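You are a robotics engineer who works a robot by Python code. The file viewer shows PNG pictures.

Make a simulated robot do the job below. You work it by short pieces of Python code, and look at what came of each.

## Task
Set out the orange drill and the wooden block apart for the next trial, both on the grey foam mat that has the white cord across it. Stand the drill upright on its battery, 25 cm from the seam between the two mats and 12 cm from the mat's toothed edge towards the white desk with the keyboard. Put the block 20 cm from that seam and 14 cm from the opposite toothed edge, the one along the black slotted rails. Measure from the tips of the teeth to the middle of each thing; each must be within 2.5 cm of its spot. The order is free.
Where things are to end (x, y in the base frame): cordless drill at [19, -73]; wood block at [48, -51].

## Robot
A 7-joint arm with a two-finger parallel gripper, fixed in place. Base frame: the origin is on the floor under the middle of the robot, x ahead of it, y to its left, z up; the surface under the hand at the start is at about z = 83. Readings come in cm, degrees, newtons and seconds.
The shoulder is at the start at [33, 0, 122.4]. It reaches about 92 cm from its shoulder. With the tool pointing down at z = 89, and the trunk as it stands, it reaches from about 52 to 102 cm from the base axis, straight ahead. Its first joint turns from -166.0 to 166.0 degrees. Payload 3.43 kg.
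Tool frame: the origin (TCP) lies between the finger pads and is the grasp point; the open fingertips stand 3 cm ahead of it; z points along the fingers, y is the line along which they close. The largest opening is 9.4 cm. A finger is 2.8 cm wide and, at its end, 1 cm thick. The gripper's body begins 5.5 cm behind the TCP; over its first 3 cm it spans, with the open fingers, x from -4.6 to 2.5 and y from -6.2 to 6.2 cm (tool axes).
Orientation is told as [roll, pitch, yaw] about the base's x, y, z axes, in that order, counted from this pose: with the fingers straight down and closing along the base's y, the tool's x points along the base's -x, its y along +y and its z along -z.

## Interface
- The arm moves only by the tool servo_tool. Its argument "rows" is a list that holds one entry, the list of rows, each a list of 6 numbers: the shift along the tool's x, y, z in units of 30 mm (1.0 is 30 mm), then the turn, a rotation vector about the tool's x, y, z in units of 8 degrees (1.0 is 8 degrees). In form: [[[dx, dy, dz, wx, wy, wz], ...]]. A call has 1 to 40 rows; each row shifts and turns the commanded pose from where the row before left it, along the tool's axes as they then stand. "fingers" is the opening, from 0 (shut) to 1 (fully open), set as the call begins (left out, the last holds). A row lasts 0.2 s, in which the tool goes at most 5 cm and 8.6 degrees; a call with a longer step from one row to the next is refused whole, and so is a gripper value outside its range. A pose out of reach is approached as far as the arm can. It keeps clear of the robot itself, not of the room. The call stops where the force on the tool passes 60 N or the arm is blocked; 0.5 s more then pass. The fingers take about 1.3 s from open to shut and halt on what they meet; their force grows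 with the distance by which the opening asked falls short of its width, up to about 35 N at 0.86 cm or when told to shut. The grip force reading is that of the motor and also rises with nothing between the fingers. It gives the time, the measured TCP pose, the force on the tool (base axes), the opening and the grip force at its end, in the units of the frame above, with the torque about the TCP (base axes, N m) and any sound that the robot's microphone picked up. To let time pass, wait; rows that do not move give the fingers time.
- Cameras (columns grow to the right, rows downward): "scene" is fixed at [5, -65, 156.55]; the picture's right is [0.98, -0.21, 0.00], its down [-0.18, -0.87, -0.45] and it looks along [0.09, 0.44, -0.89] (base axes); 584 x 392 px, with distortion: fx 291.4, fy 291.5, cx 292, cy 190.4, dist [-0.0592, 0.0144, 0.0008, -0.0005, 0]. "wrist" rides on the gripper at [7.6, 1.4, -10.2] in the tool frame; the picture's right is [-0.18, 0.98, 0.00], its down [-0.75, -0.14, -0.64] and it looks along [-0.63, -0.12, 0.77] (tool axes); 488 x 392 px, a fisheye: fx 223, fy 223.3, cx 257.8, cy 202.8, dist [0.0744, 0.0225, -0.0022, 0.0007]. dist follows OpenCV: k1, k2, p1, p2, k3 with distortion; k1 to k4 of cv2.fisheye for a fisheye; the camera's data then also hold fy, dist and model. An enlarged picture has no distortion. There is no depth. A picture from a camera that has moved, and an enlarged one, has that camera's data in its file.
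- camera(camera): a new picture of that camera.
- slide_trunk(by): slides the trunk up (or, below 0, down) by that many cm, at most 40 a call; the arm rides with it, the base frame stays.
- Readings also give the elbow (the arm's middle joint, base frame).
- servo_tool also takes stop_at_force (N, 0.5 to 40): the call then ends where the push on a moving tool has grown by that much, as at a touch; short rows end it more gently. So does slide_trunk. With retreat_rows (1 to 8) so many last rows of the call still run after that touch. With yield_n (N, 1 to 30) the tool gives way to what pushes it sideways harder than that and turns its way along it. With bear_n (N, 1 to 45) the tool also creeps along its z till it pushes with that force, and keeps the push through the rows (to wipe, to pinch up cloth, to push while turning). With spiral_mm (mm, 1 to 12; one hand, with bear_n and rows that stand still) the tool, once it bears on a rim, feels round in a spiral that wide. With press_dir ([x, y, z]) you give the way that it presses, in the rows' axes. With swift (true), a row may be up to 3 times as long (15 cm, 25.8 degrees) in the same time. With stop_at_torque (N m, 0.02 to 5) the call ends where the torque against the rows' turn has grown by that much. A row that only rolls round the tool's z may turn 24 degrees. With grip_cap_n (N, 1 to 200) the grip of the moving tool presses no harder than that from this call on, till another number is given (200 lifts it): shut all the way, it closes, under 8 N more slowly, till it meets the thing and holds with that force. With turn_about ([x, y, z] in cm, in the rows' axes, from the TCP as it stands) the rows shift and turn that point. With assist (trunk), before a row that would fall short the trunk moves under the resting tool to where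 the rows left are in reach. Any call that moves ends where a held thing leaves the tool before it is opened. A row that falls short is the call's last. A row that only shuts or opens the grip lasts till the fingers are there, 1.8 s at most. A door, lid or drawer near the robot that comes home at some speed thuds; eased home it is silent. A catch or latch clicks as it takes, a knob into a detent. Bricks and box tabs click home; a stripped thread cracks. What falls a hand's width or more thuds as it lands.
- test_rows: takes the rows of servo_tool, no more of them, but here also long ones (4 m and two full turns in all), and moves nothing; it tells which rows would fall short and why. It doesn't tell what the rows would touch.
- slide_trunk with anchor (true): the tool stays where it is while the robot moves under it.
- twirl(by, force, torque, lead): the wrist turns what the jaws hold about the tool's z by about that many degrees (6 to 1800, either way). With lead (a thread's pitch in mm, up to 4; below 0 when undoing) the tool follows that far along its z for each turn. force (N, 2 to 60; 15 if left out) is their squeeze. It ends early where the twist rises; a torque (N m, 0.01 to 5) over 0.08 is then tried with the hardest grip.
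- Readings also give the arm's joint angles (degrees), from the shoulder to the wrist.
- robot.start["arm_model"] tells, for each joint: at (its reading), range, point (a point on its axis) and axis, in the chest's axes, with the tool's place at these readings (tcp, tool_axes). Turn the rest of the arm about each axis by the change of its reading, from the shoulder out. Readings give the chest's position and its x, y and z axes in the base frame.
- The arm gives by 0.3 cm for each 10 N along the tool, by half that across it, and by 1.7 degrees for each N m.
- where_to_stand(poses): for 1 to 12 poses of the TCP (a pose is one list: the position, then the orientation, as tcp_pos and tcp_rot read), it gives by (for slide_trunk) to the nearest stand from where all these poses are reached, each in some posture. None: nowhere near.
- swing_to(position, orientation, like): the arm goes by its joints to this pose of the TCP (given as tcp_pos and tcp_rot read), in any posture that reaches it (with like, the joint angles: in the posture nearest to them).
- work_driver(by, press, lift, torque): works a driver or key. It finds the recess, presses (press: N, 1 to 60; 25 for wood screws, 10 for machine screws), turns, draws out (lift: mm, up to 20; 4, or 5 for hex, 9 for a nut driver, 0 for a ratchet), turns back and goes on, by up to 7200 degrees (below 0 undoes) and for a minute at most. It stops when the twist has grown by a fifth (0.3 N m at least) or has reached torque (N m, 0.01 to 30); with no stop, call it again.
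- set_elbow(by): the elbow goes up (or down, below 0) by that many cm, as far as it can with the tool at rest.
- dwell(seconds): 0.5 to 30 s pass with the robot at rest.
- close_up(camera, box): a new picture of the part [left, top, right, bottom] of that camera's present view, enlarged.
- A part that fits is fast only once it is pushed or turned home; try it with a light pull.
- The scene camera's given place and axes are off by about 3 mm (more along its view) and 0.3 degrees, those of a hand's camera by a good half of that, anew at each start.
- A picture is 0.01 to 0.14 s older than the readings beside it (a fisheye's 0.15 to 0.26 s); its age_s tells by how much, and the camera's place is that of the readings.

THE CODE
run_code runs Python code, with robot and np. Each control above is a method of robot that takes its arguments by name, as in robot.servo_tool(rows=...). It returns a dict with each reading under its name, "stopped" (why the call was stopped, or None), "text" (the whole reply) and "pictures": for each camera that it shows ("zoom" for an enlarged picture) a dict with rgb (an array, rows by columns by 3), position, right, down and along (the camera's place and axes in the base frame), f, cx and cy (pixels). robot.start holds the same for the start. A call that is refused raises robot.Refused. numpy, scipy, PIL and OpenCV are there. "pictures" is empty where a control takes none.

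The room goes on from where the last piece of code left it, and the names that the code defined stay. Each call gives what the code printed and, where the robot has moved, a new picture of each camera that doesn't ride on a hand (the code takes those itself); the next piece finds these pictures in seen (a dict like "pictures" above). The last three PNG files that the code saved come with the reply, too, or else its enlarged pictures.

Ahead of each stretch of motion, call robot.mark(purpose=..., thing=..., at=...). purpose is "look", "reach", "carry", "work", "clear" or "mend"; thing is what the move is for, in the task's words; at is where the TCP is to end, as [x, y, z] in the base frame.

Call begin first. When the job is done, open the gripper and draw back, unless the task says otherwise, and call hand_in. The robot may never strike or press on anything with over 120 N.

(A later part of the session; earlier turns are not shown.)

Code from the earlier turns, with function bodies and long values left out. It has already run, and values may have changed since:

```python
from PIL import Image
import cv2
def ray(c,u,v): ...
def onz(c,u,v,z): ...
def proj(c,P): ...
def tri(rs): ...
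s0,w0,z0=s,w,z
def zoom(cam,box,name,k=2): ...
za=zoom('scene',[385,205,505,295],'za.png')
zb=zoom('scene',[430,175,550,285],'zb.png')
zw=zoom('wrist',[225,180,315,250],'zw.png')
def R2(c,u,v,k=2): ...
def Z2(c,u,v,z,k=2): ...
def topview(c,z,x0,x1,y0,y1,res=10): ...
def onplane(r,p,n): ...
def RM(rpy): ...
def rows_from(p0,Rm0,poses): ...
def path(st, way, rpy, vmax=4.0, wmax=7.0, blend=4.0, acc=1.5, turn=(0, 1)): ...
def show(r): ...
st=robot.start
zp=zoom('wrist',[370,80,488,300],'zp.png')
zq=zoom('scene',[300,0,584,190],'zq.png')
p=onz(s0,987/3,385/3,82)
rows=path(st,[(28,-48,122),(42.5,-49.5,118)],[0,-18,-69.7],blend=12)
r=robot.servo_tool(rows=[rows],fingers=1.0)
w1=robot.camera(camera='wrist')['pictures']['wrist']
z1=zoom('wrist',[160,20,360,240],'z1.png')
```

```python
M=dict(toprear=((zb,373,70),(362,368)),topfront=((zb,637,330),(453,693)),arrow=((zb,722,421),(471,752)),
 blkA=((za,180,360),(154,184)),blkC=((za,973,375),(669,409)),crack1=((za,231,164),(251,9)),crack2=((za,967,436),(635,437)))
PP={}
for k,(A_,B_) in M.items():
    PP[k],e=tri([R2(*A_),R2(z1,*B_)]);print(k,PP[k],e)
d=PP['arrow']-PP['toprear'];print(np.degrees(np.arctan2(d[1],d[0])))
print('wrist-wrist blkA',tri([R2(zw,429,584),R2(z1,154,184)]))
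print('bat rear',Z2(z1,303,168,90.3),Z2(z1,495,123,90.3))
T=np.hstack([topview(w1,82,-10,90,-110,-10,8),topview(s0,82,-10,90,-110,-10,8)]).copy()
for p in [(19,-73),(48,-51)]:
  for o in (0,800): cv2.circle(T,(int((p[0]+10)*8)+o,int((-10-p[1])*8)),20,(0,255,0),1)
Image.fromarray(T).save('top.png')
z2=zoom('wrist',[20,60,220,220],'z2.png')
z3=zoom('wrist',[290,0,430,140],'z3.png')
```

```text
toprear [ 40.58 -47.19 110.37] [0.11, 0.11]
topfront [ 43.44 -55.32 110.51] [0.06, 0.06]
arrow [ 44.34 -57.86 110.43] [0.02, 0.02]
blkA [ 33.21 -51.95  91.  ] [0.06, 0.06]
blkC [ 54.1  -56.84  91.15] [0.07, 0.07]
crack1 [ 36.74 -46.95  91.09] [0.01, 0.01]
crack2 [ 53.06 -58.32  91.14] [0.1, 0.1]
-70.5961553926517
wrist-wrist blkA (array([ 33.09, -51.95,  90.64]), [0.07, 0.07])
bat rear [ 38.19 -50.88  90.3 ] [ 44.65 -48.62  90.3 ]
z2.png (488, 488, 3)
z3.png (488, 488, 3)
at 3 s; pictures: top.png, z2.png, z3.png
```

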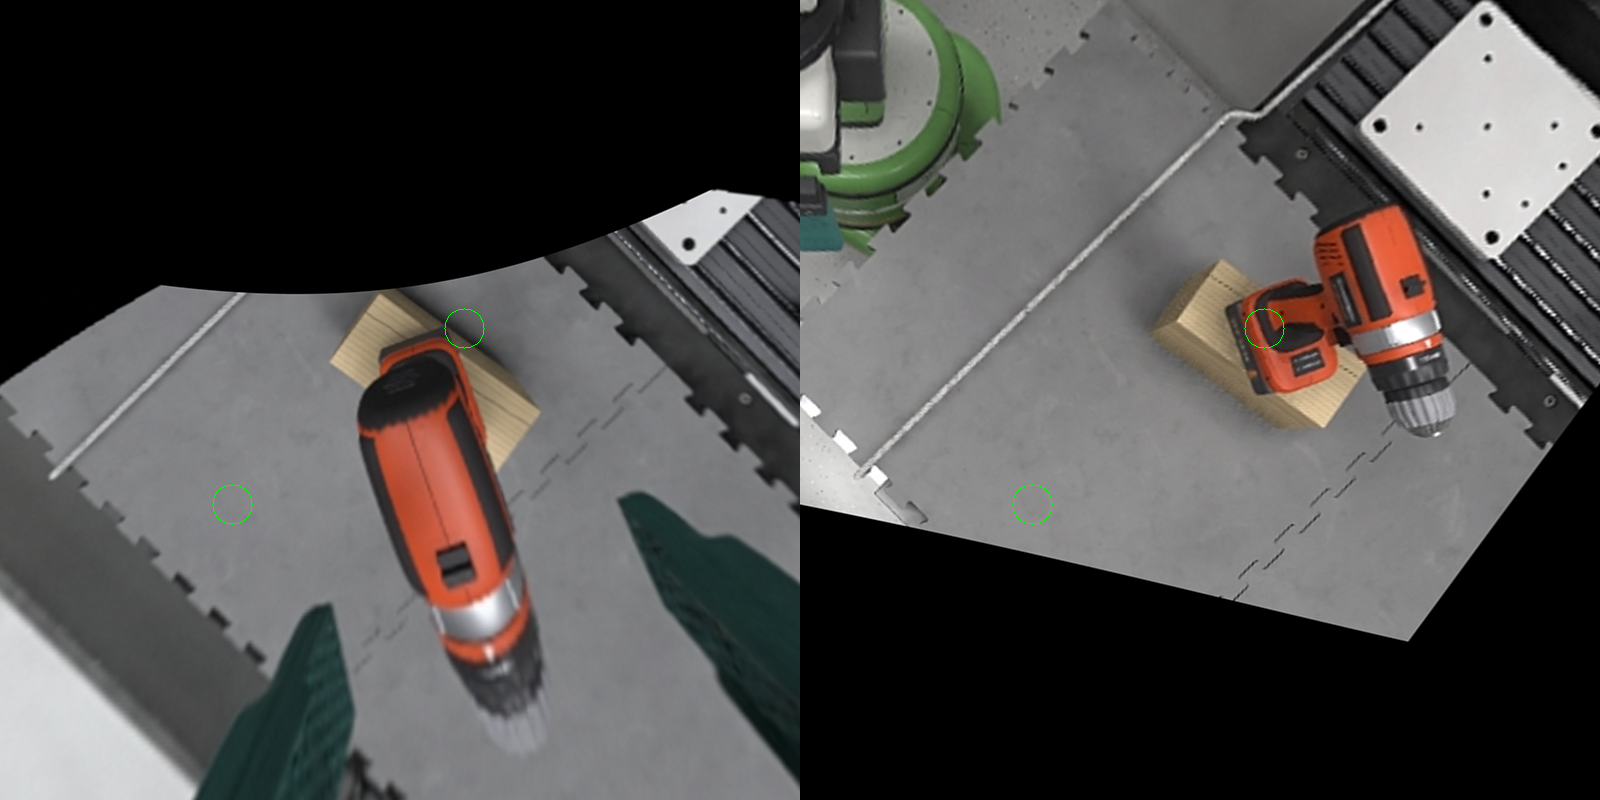

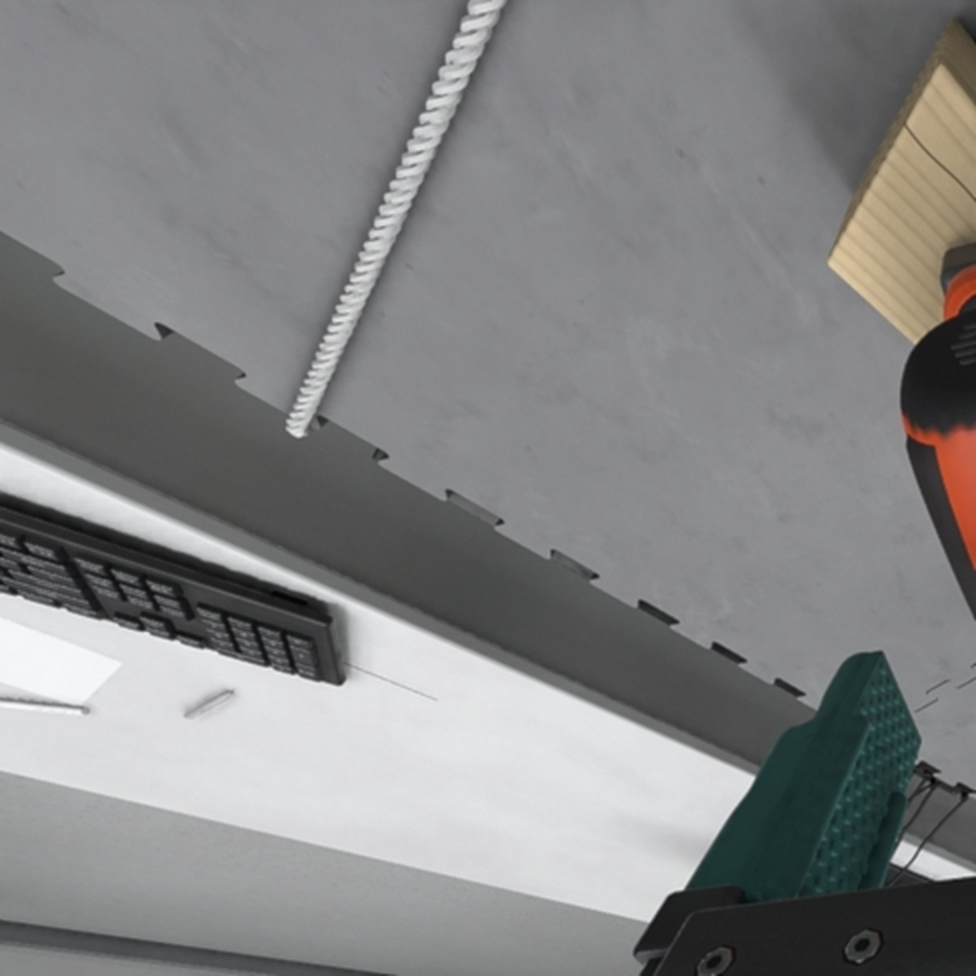

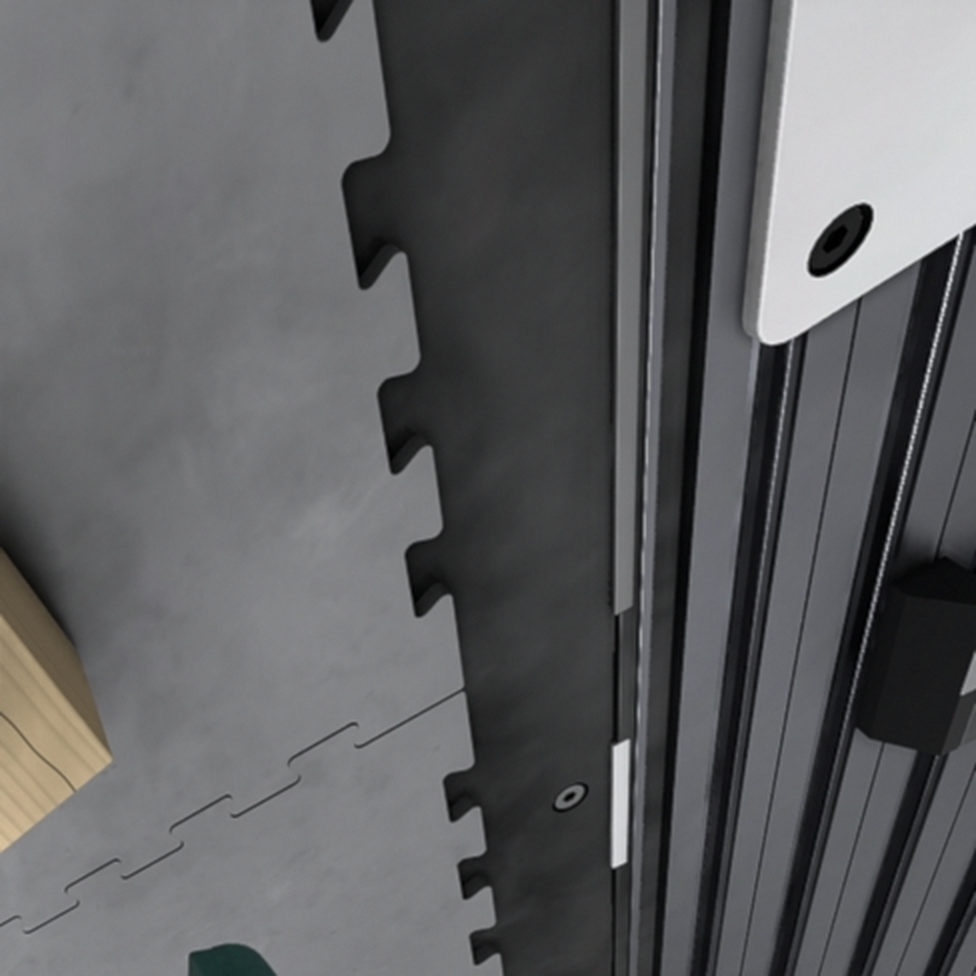

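```python
hd=-70.2; fw=np.array([np.cos(np.radians(hd)),np.sin(np.radians(hd)),0]); nl=np.array([-fw[1],fw[0],0])
O=PP['toprear'].copy()
def feat(n,c,u,v,lat):
    P=onplane(R2(c,u,v),O+lat*nl,nl);print(f'{n:14s} along {(P-O)@fw:6.2f} z {P[2]:.2f}')
feat('tip',zb,905,697,0);feat('batfront',za,793,505,0);feat('batrear',za,472,153,0)
feat('bat bot rear',za,338,275,-3.5);feat('bat bot front',za,605,588,-3.5)
for n,u,v in [('lab1',358,252),('lab2',321,279),('lab3',455,415),('lab4',494,393),('strip1',293,150),('strip2',512,383)]: feat(n,zb,u,v,-2.7)
feat('fwd/rev',zb,400,393,-1.9);feat('trigger',zb,450,445,-0.8);feat('screw1',zb,345,364,-1.6);feat('screw2',zb,237,410,-1.6);feat('speed',zb,582,245,0)
for n,u,v,zz in [('L',290,520,107.7),('R',527,470,107.5),('L2',345,640,107.7),('R2',543,610,107.5),('batL',300,180,91.5),('batR',498,130,91.5),('rear',360,232,106)]:
    P=Z2(z1,u,v,zz);print(n,round((P-O)@fw,2),round((P-O)@nl,2))
print('seam end',tri([R2(zb,868,441),R2(z3,465,689)]))
zm=82.65
def dline(p,A,B):
    d=(B-A)[:2]/np.linalg.norm((B-A)[:2]);q=np.array(p[:2])-A[:2];return round(abs(q[0]*d[1]-q[1]*d[0]),2)
rail=(Z2(z3,375,5,zm),Z2(z3,502,965,zm));desk=(Z2(z2,55,283,zm),Z2(z2,770,690,zm))
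seam1=(Z2(z1,885,376,zm),Z2(z1,280,724,zm));seam2=(Z2(z1,975,352,zm),Z2(z1,265,749,zm))
for p in [(19,-73),(48,-51)]: print(p,'rail',dline(p,*rail),'desk',dline(p,*desk),'seam',dline(p,*seam1),dline(p,*seam2))
print(rail,desk,seam1,seam2)
```

```text
tip            along  18.51 z 108.12
batfront       along  13.05 z 95.27
batrear        along   2.01 z 95.04
bat bot rear   along   2.54 z 91.61
bat bot front  along  12.47 z 91.71
lab1           along   3.53 z 108.45
lab2           along   3.52 z 106.55
lab3           along   8.09 z 106.73
lab4           along   8.09 z 108.48
strip1         along   0.58 z 109.41
strip2         along   8.09 z 109.24
fwd/rev        along   7.01 z 104.57
trigger        along   8.87 z 103.09
screw1         along   5.64 z 103.23
screw2         along   5.06 z 97.65
speed          along   6.37 z 111.27
L 4.4 -3.35
R 4.42 2.71
L2 8.59 -3.25
R2 8.93 2.64
batL 2.62 -3.51
batR 2.58 3.39
rear -0.61 -0.04
seam end (array([ 73.  , -55.46,  82.75]), [0.03, 0.03])
(19, -73) rail 50.79 desk 11.96 seam 23.83 25.28
(48, -51) rail 14.69 desk 48.11 seam 19.15 20.68
(array([ 56.74, -38.94,  82.65]), array([ 87.71, -70.34,  82.65])) (array([ -8.24, -62.01,  82.65]), array([ 20.31, -91.58,  82.65])) (array([ 68.47, -57.71,  82.65]), array([ 35.59, -90.1 ,  82.65])) (array([ 72.57, -55.86,  82.65]), array([ 34.27, -93.44,  82.65]))
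at 3 s; pictures: none, as the robot has not moved
```

```python
G=O+6.8*fw-0.1*nl;G[2]=107.9
gr=[0,-18,hd];tz=RM(gr)[:,2]
robot.mark(purpose='reach',thing='orange drill',at=G.round(1).tolist())
r=robot.servo_tool(rows=[path(r,[G-5.5*tz,G],gr,vmax=2.2,acc=0.9)],fingers=1.0);show(r)
if r['stopped'] is None and np.linalg.norm(r['wrist_force'])<4:
    r=robot.servo_tool(rows=[[[0]*6]],fingers=0.0);show(r)
w2=robot.camera(camera='wrist')['pictures']['wrist']
Image.fromarray(w2['rgb']).resize((976,784),Image.LANCZOS).save('w.png')
zc=zoom('scene',[430,175,550,285],'zc.png')
```

```text
{'stopped': None, 'time_s': 5.3, 'tcp_pos': [42.76, -53.75, 107.83], 'tcp_rot': [-0.1, -17.8, -69.8], 'wrist_force': [-0.3, 0.0, 0.1], 'ft_torque': [0.02, 0.0, 0.03], 'finger_gap': 9.39, 'grasp_force': 0.0, 'joint angles': [30.2, 92.8, 86.8, 117.4, 103.5, 87.7, 102.0], 'elbow': [63.46, -21.87, 124.29], 'chest position': [33.06, 0.01, 122.31]}
{'stopped': None, 'time_s': 6.9, 'tcp_pos': [42.83, -53.77, 107.89], 'tcp_rot': [0.1, -18.0, -69.9], 'wrist_force': [-1.0, 0.3, 1.1], 'ft_torque': [0.0, 0.0, -0.04], 'finger_gap': 6.06, 'grasp_force': 34.5, 'joint angles': [30.3, 92.9, 86.9, 117.5, 103.6, 87.8, 101.9], 'elbow': [63.1, -21.88, 124.55], 'chest position': [33.05, 0.01, 122.32]}
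zc.png (391, 584, 3)
at 7 s; pictures: scene, w.png, zc.png
```

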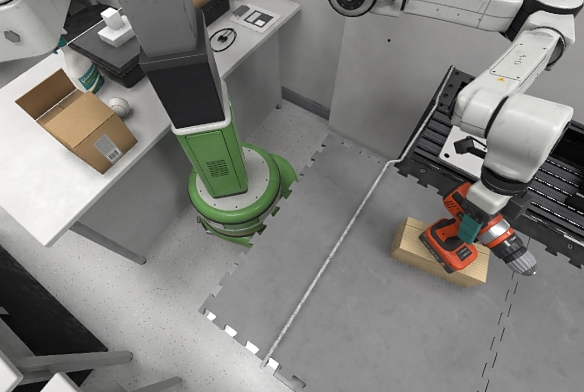

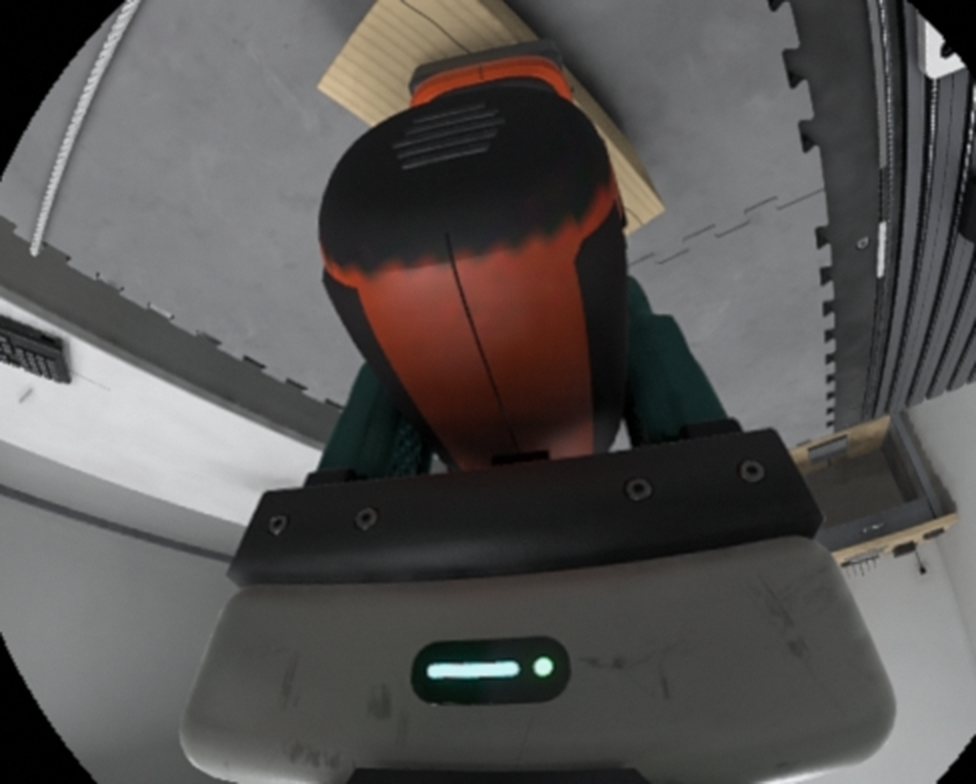

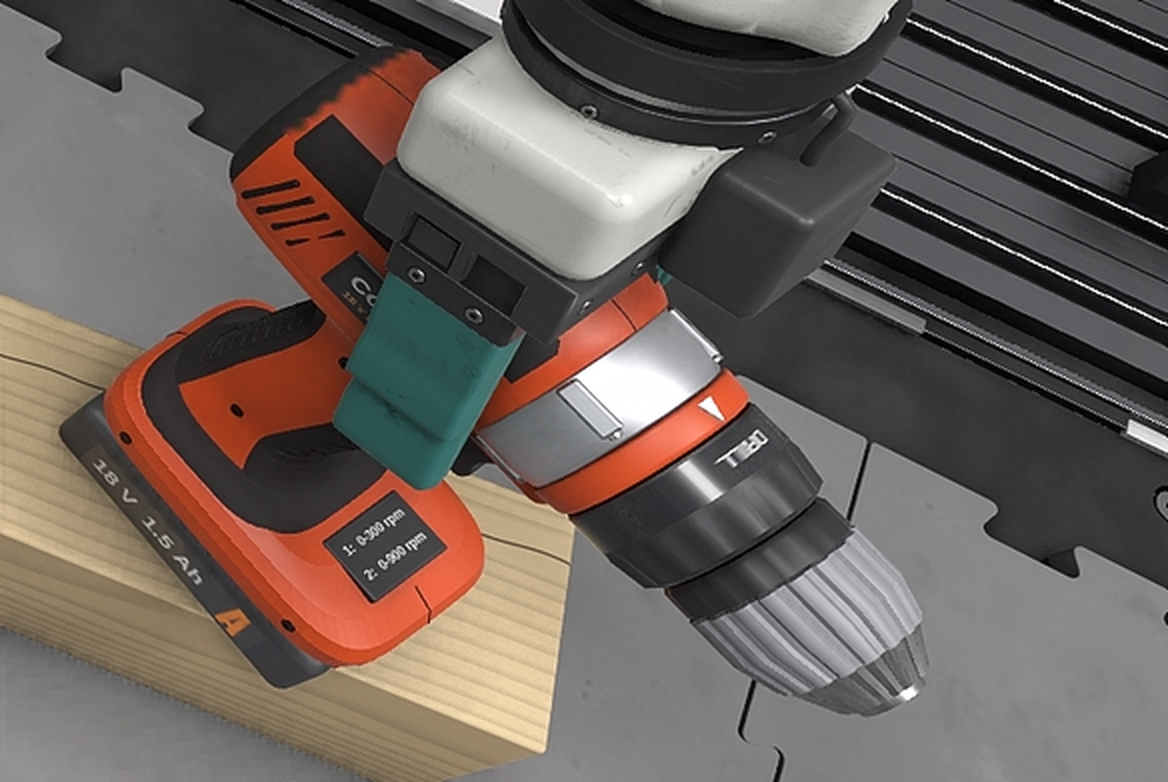

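```python
D=np.array([18.85,-72.85,0])-1.25*fw;D[2]=99.5
robot.mark(purpose='carry',thing='orange drill',at=D.round(1).tolist())
p=np.array(r['tcp_pos'])
r=robot.servo_tool(rows=[path(r,[p+[0,0,3.8]],[0,-18,-70],vmax=1.6,acc=0.7)]);show(r)
w3=robot.camera(camera='wrist')['pictures']['wrist']
Image.fromarray(w3['rgb']).resize((976,784),Image.LANCZOS).save('w.png')
zc=zoom('scene',[430,175,550,285],'zc.png')
```

```text
{'stopped': None, 'time_s': 8.4, 'tcp_pos': [42.73, -53.83, 111.75], 'tcp_rot': [-0.1, -18.2, -70.4], 'wrist_force': [0.5, -0.1, -8.8], 'ft_torque': [0.0, -0.05, 0.02], 'finger_gap': 6.06, 'grasp_force': 34.7, 'joint angles': [30.4, 96.1, 83.0, 116.6, 99.2, 89.3, 103.1], 'elbow': [63.18, -21.94, 126.87], 'chest position': [33.07, -0.01, 122.31]}
zc.png (391, 584, 3)
at 8 s; pictures: scene, w.png, zc.png
```

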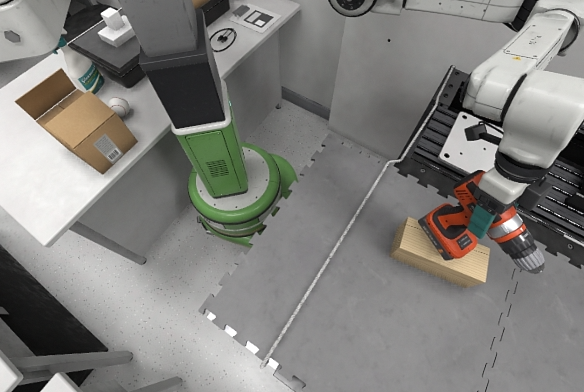

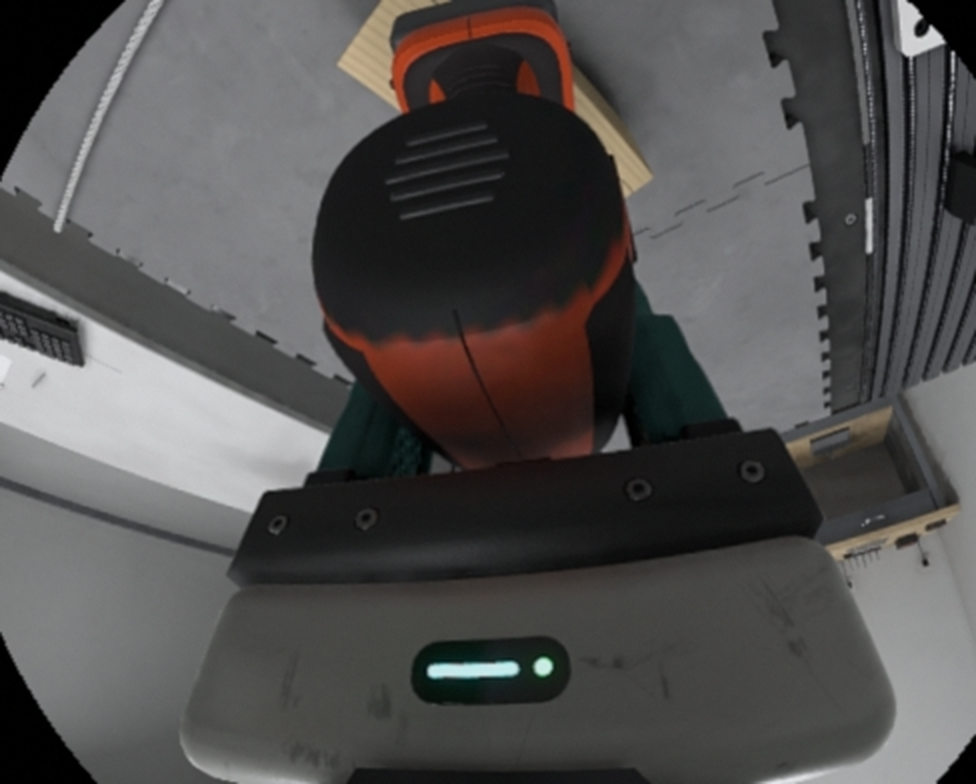

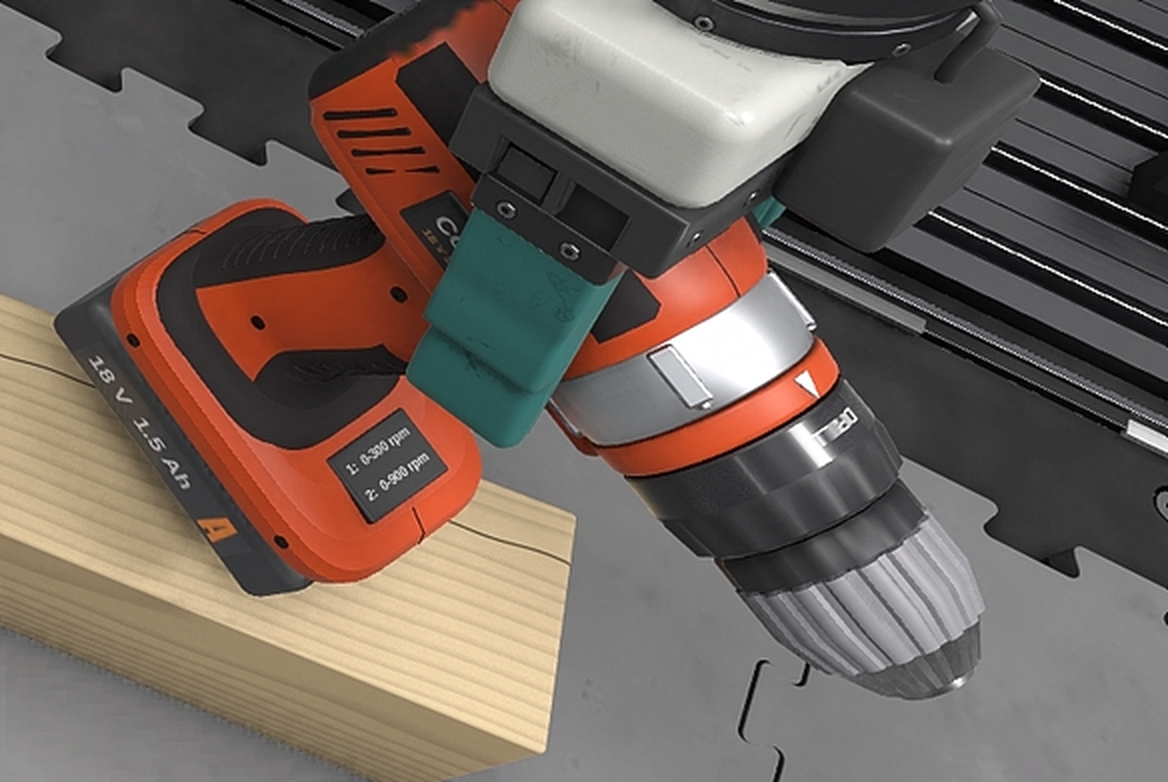

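```python
def az(c,u,v,lat,T,f=None):
    f=fw if f is None else f;n=np.array([-f[1],f[0],0])
    P=onplane(R2(c,u,v),T+lat*n,n);return np.array([(P-T)@f,P[2]-T[2]])
T0=np.array([42.83,-53.77,107.89]);T1=np.array(r['tcp_pos'])
F=dict(tip=((905,694),(957,683),0),arrow=((722,421),(816,397),0),topfront=((637,330),(739,297),0),batfront=((429,620),(420,545),0),batrear=((170,335),(188,231),0),
 s1=((345,364),(399,294),-1.6),s2=((237,410),(258,323),-1.6),s3=((126,438),(133,340),-3.6),s4=((288,625),(280,541),-3.6))
A=np.array([az(zb,*a_,l,T0) for a_,b_,l in F.values()]);B=np.array([az(zc,*b_,l,T1) for a_,b_,l in F.values()])
def fit2(A,B):
    a=A-A.mean(0);b=B-B.mean(0);th=np.arctan2((a[:,0]*b[:,1]-a[:,1]*b[:,0]).sum(),(a*b).sum())
    Q=np.array([[np.cos(th),-np.sin(th)],[np.sin(th),np.cos(th)]]);t=B.mean(0)-Q@A.mean(0)
    print('angle',np.degrees(th),'t',t,'pivot',np.linalg.solve(np.eye(2)-Q,t),'res',np.linalg.norm(A@Q.T+t-B,axis=1));return Q,t
print(np.hstack([A,B]));Q,t=fit2(A,B)
for n,p in dict(front=(6.0,-16.85),rear=(-4.7,-16.85)).items(): print(n,Q@p+t)
zd=zoom('scene',[430,175,550,285],'zd.png')
print(np.abs(zd['rgb'].astype(int)-zc['rgb']).mean())
```

```text
[[ 11.44   0.44  11.42  -1.78]
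 [  4.37   2.6    4.68   1.55]
 [  1.7    2.76   2.08   2.12]
 [  6.03 -12.38   3.98 -13.78]
 [ -4.89 -12.56  -6.93 -11.7 ]
 [ -1.32  -4.51  -2.05  -4.42]
 [ -1.9  -10.07  -3.55  -9.93]
 [ -3.07 -12.72  -5.21 -12.32]
 [  3.91 -12.67   1.69 -13.55]]
angle -9.798997671161956 t [ 0.02 -0.31] pivot [-1.8  -0.25] res [0.07 0.09 0.07 0.28 0.15 0.11 0.02 0.03 0.09]
front [  3.06 -17.93]
rear [ -7.48 -16.11]
zd.png (391, 584, 3)
0.827952562799986
at 8 s; pictures: zd.png
```

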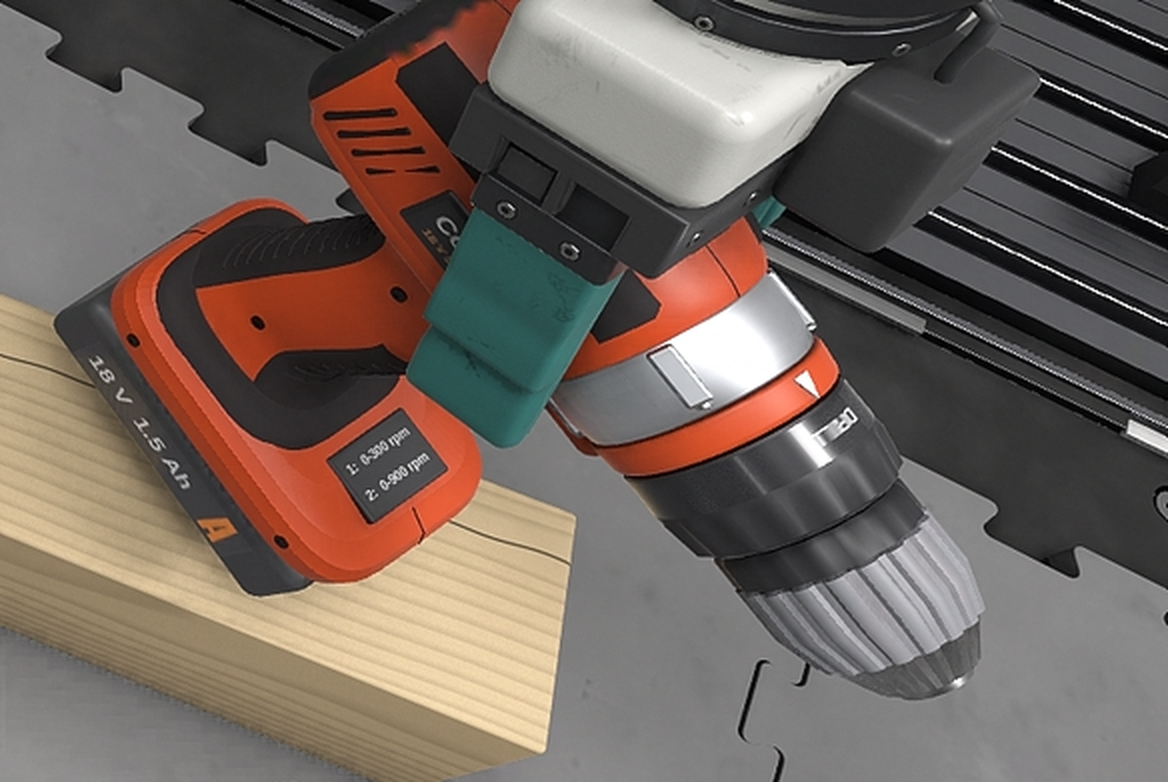

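```python
H=D+2.95*fw;H[2]=102.2
mid=T1+(H-T1)*0.6;mid[2]=112
rows=path(r,[mid,H+[0,0,2.5],H],[0,-23,-70.2],vmax=2.6,acc=0.55,blend=6)
tr=robot.test_rows(rows=[rows]);print(len(rows),tr['text'])
if 'every row' in tr['text']:
    robot.mark(purpose='carry',thing='orange drill',at=D.round(1).tolist())
    r=robot.servo_tool(rows=[rows]);show(r)
    w4=robot.camera(camera='wrist')['pictures']['wrist']
    Image.fromarray(w4['rgb']).resize((976,784),Image.LANCZOS).save('w.png')
    ze=zoom('scene',[310,290,460,392],'ze.png')
```

```text
18 every row is in reach
{'stopped': None, 'time_s': 12.9, 'tcp_pos': [19.4, -74.35, 102.06], 'tcp_rot': [-0.2, -23.0, -69.8], 'wrist_force': [0.3, 0.3, -8.4], 'ft_torque': [-0.01, 0.0, -0.02], 'finger_gap': 6.06, 'grasp_force': 34.6, 'joint angles': [82.4, 89.4, 96.3, 54.7, 108.4, 76.1, 109.2], 'elbow': [34.22, -37.56, 121.59], 'chest position': [33.01, -0.12, 122.39]}
ze.png (391, 584, 3)
at 13 s; pictures: scene, w.png, ze.png
```

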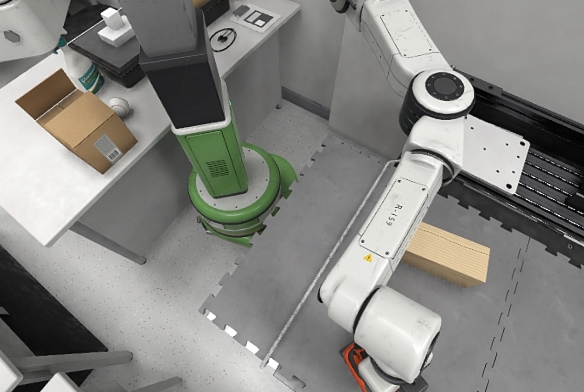

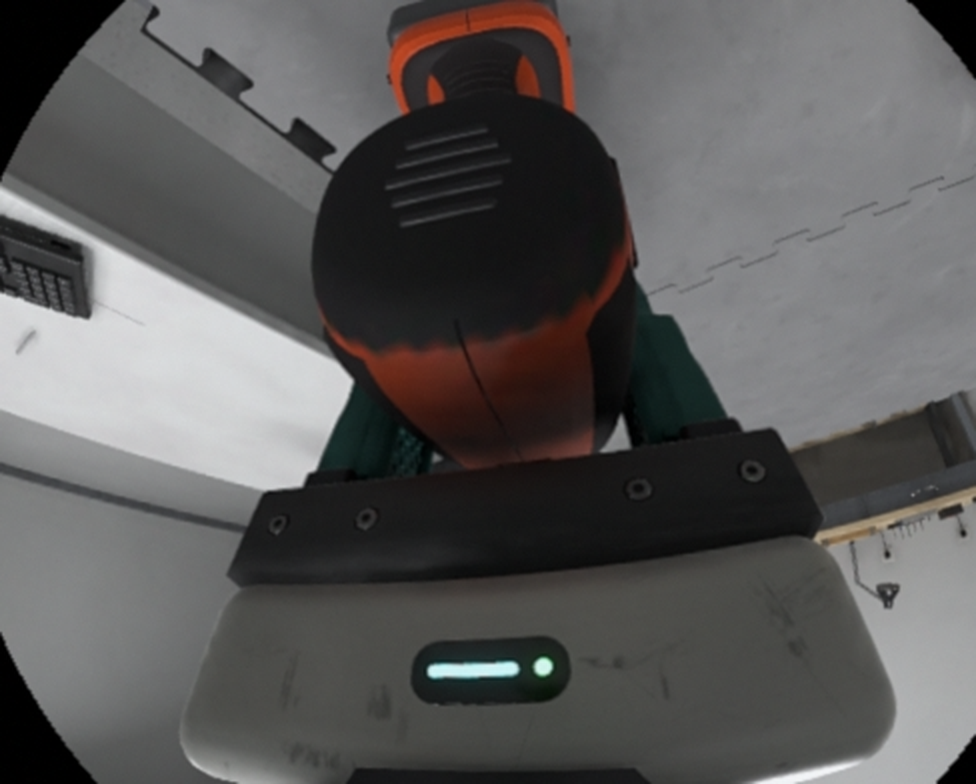

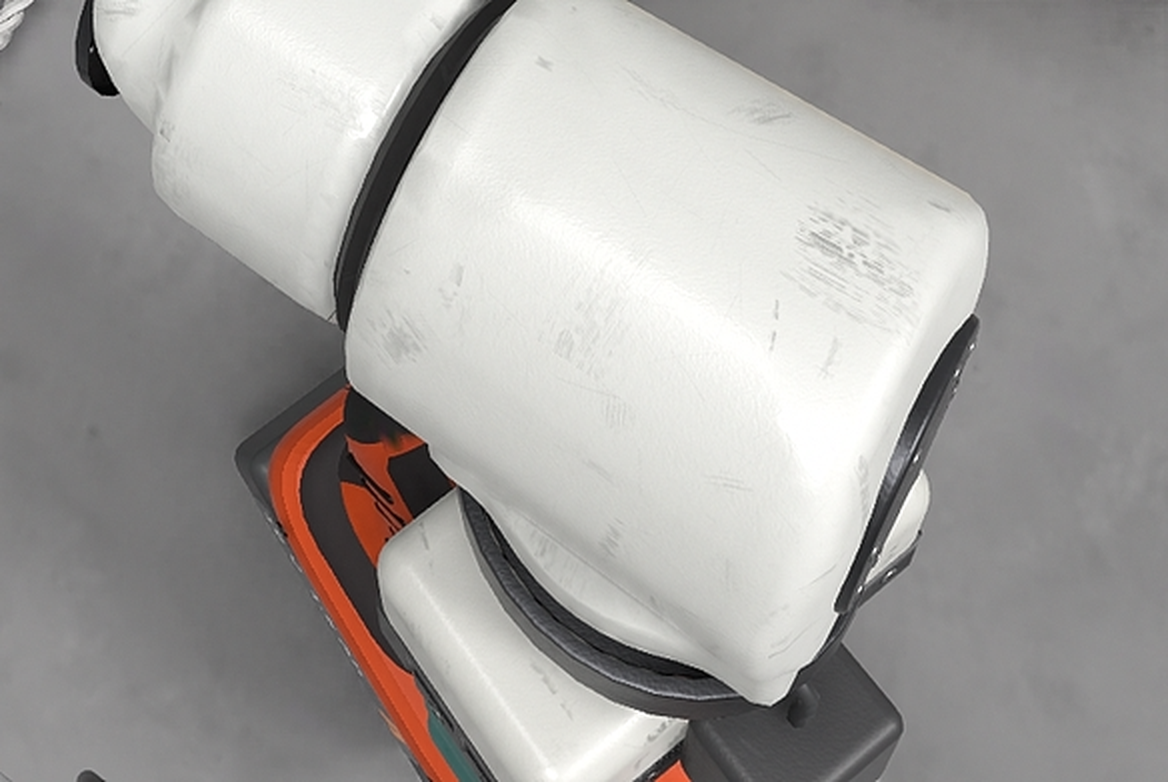

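```python
H2=D+0.3*fw;H2[2]=100.8
r=robot.servo_tool(rows=[path(r,[H2],[0,-29.7,-70.1],vmax=0.9,acc=0.45,wmax=2.2)]);show(r)
w5=robot.camera(camera='wrist')['pictures']['wrist']
Image.fromarray(np.hstack([x['rgb'][0:200,170:320] for x in (w2,w3,w4,w5)])).resize((1800,600),Image.LANCZOS).save('w.png')
ze=zoom('scene',[310,290,460,392],'ze.png')
```

```text
{'stopped': None, 'time_s': 14.4, 'tcp_pos': [18.64, -71.98, 101.04], 'tcp_rot': [0.2, -29.6, -70.4], 'wrist_force': [0.1, 0.2, -8.9], 'ft_torque': [0.01, -0.03, -0.03], 'finger_gap': 6.06, 'grasp_force': 34.5, 'joint angles': [76.4, 88.2, 98.6, 71.4, 118.7, 76.4, 96.6], 'elbow': [38.13, -36.99, 120.69], 'chest position': [32.98, -0.1, 122.23]}
ze.png (391, 584, 3)
at 14 s; pictures: scene, w.png, ze.png
```

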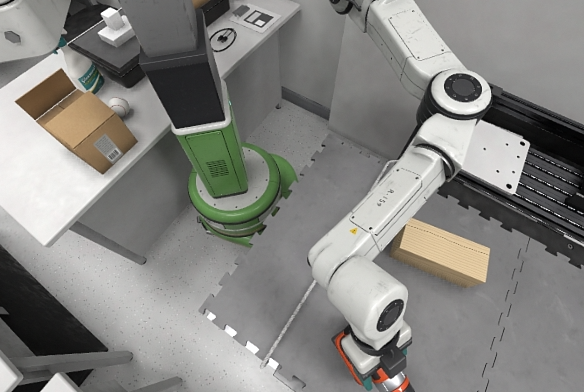

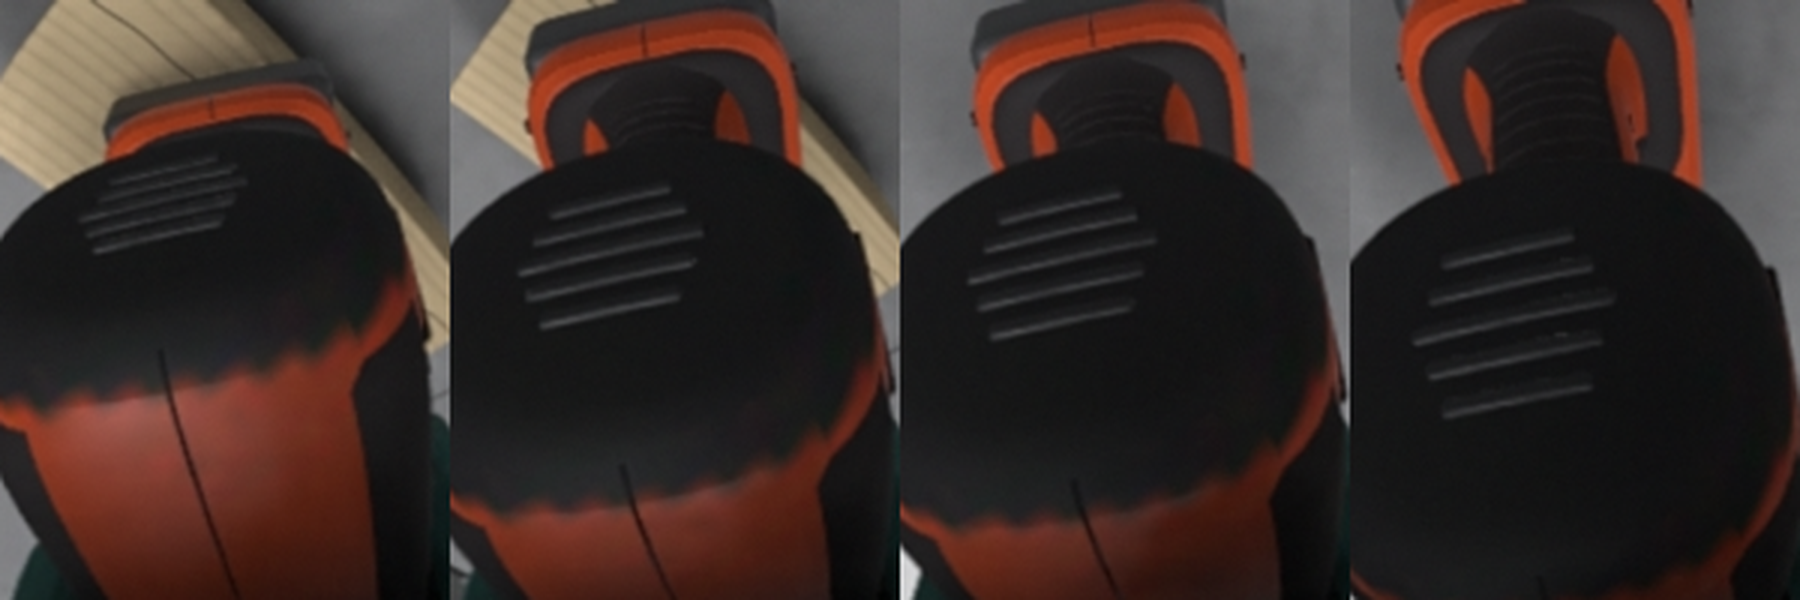

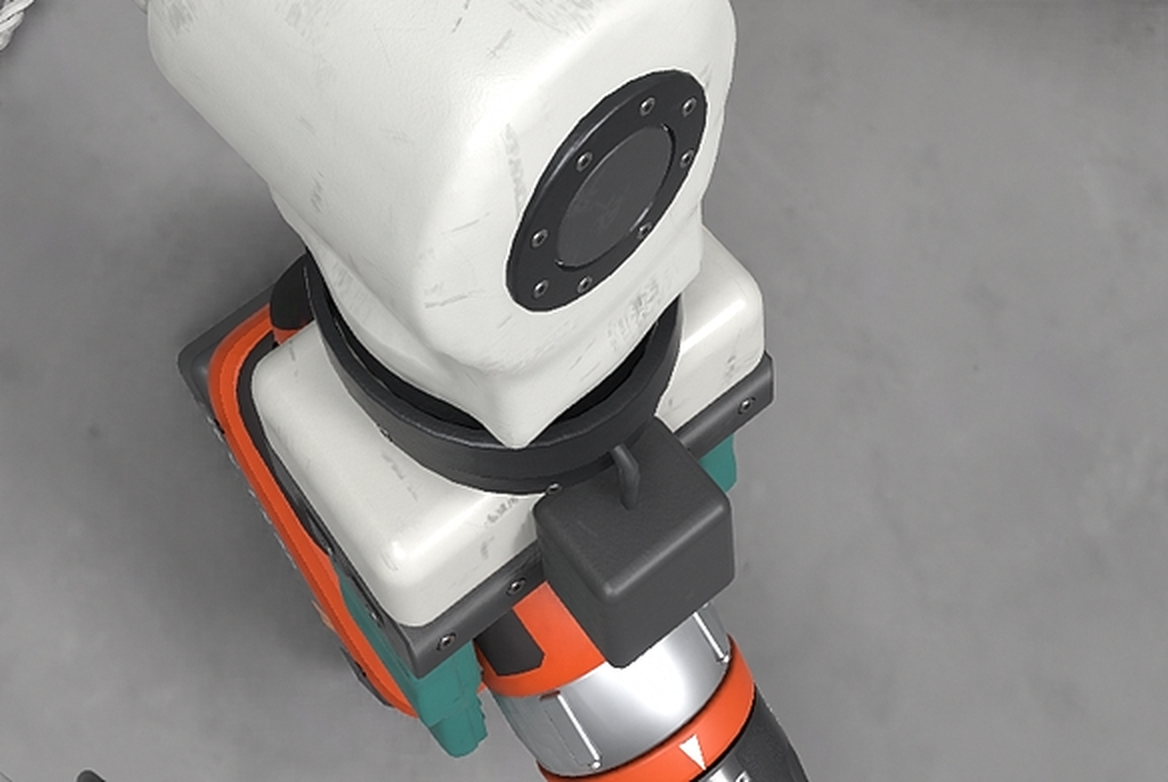

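```python
from scipy.optimize import least_squares
def model(par,T,yaw,pts):
    f=np.array([np.cos(np.radians(yaw)),np.sin(np.radians(yaw)),0]);n=np.array([-f[1],f[0],0])
    th=np.radians(par[0]);Q=np.array([[np.cos(th),-np.sin(th)],[np.sin(th),np.cos(th)]])
    pts=np.atleast_2d(pts);q=pts[:,:2]@Q.T+par[1:3]
    return T+q[:,:1]*f+q[:,1:]*[0,0,1]+pts[:,2:]*n
def cp(u,v): return np.array([(u+.5)/3-.5+170,(v+.5)/3-.5])
top=np.r_[(O-T0)@fw,O[2]-T0[2],0]
s3=np.array([-3.07,-12.72,-3.7])
off=cp(161,350)-proj(w2,model(np.zeros(3),T0,-69.9,top))[0];print('off',off)
for nm,c,T,yaw,o1,o2 in [('w3',w3,T1,-70.4,cp(173,465),cp(78,127)),('w4',w4,np.array([19.4,-74.35,102.06]),-69.8,cp(175,480),cp(73,120)),('w5',w5,np.array(r['tcp_pos']),-70.4,cp(190,578),cp(52,72))]:
    def res(p):
        uv=proj(c,model(p,T,yaw,np.array([top,s3])))
        return np.r_[(uv[0]+off-o1)[1],(uv[1]-o2)[1],p[1]*10]
    so=least_squares(res,[-8,0,-.3]);print(nm,so.x,so.fun,'front edge',model(so.x,T,yaw,[6.0,-16.85,0]),'rear',model(so.x,T,yaw,[-4.7,-16.85,0]))
print('pred arrow,corner',proj(ze,model(so.x,T,yaw,[[4.37,2.6,0],[-4.7,-16.5,-3.5],[3.91,-12.67,-3.7],s3]))*2)
print(az(ze,700,770,0,T), (Z2(ze,700,770,102.6)-T)@fw,(Z2(ze,177,360,84.6)-T)@fw,(Z2(ze,177,360,84.6)-T)@nl)
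Image.fromarray(w5['rgb']).resize((976,784),Image.LANCZOS).save('w.png')
```

```text
off [ 4.23 -9.35]
w3 [-10.09  -0.    -0.48] [-0. -0. -0.] front edge [[ 43.72 -56.61  93.63]] rear [[ 40.19 -46.69  95.51]]
w4 [-5.71  0.    0.16] [ 0. -0.  0.] front edge [[ 20.88 -78.38  84.86]] rear [[ 17.21 -68.39  85.92]]
w5 [-6.89 -0.   -0.46] [ 0.  0. -0.] front edge [[ 19.96 -75.69  83.14]] rear [[ 16.4  -65.68  84.42]]
pred arrow,corner [[700.03 764.18]
 [164.66 350.53]
 [355.8  665.52]
 [214.57 424.02]]
[4.86 1.13] 4.729951611167577 -6.2534098138731755 -3.2927984010095313
at 14 s; pictures: w.png
```

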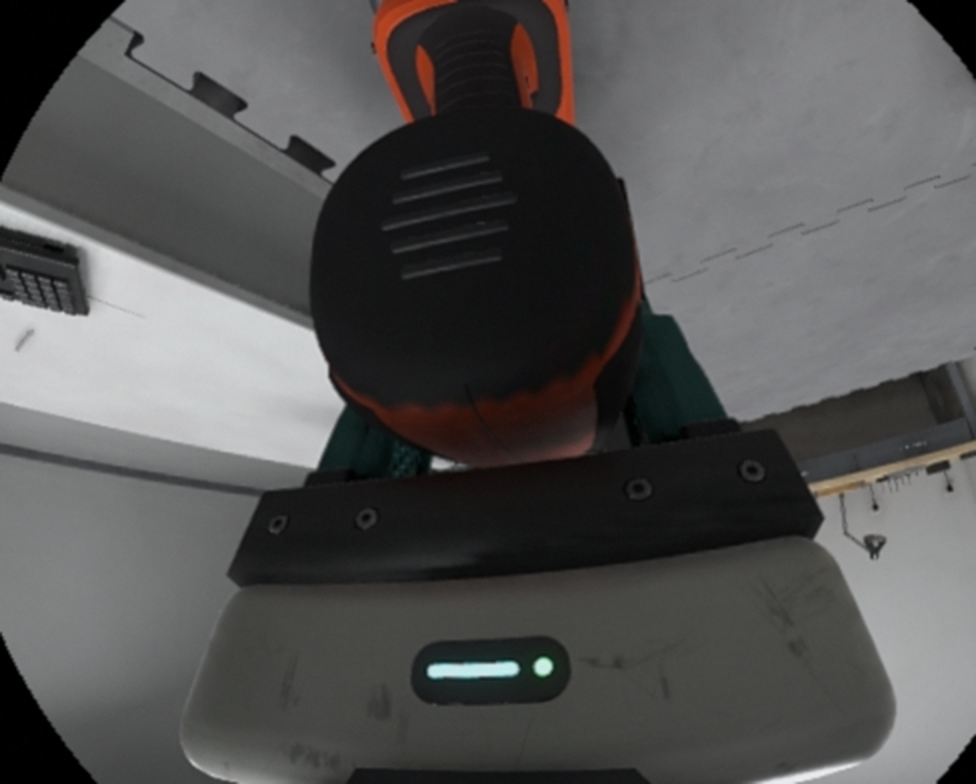

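```python
T=np.array(r['tcp_pos']);Rc=RM(r['tcp_rot'])
pts=[T+0.5*fw,T+1.1*fw,T+1.5*fw-[0,0,.1]]+[T+1.55*fw-[0,0,.1+.2*i] for i in range(1,8)]
r=robot.servo_tool(rows=[rows_from(T,Rc,[(p,Rc) for p in pts])],stop_at_force=2.5);show(r);print(r['text'])
w6=robot.camera(camera='wrist')['pictures']['wrist']
Image.fromarray(np.hstack([x['rgb'][0:220,170:320] for x in (w4,w5,w6)])).resize((1350,660),Image.LANCZOS).save('w.png')
ze=zoom('scene',[310,290,460,392],'ze.png')
```

```text
{'stopped': "stopped in row 7: the force on the tool changed by as much as was asked; the commanded pose now lies on the row's line, as far along as the tool got", 'time_s': 16.3, 'tcp_pos': [19.21, -73.37, 100.42], 'tcp_rot': [0.1, -29.6, -70.4], 'wrist_force': [-0.2, -0.2, -7.8], 'ft_torque': [-0.03, 0.01, 0.0], 'finger_gap': 6.06, 'grasp_force': 34.6, 'joint angles': [77.8, 87.7, 99.0, 66.6, 118.1, 74.3, 99.4], 'elbow': [37.04, -37.11, 120.37], 'chest position': [32.98, -0.1, 122.22]}
time_s: 16.3
tcp_pos: [19.21, -73.37, 100.42]
tcp_rot: [0.1, -29.6, -70.4]
wrist_force: [-0.2, -0.2, -7.8]
ft_torque: [-0.03, 0.01, 0.0]
finger_gap: 6.06
grasp_force: 34.6
joint angles: [77.8, 87.7, 99.0, 66.6, 118.1, 74.3, 99.4]
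elbow: [37.04, -37.11, 120.37]
joints allow a turn about the tool's z of: [70.0, -290.0]
trunk travel left (down, up): [-41.8, 19.2]
chest position: [32.98, -0.1, 122.22]
chest axes: [[1.0, 0.0, -0.0001], [0.0, 1.0, 0.0003], [0.0001, -0.0003, 1.0]]
stopped in row 7: the force on the tool changed by as much as was asked; the commanded pose now lies on the row's line, as far along as the tool got
ze.png (391, 584, 3)
at 16 s; pictures: scene, w.png, ze.png
```

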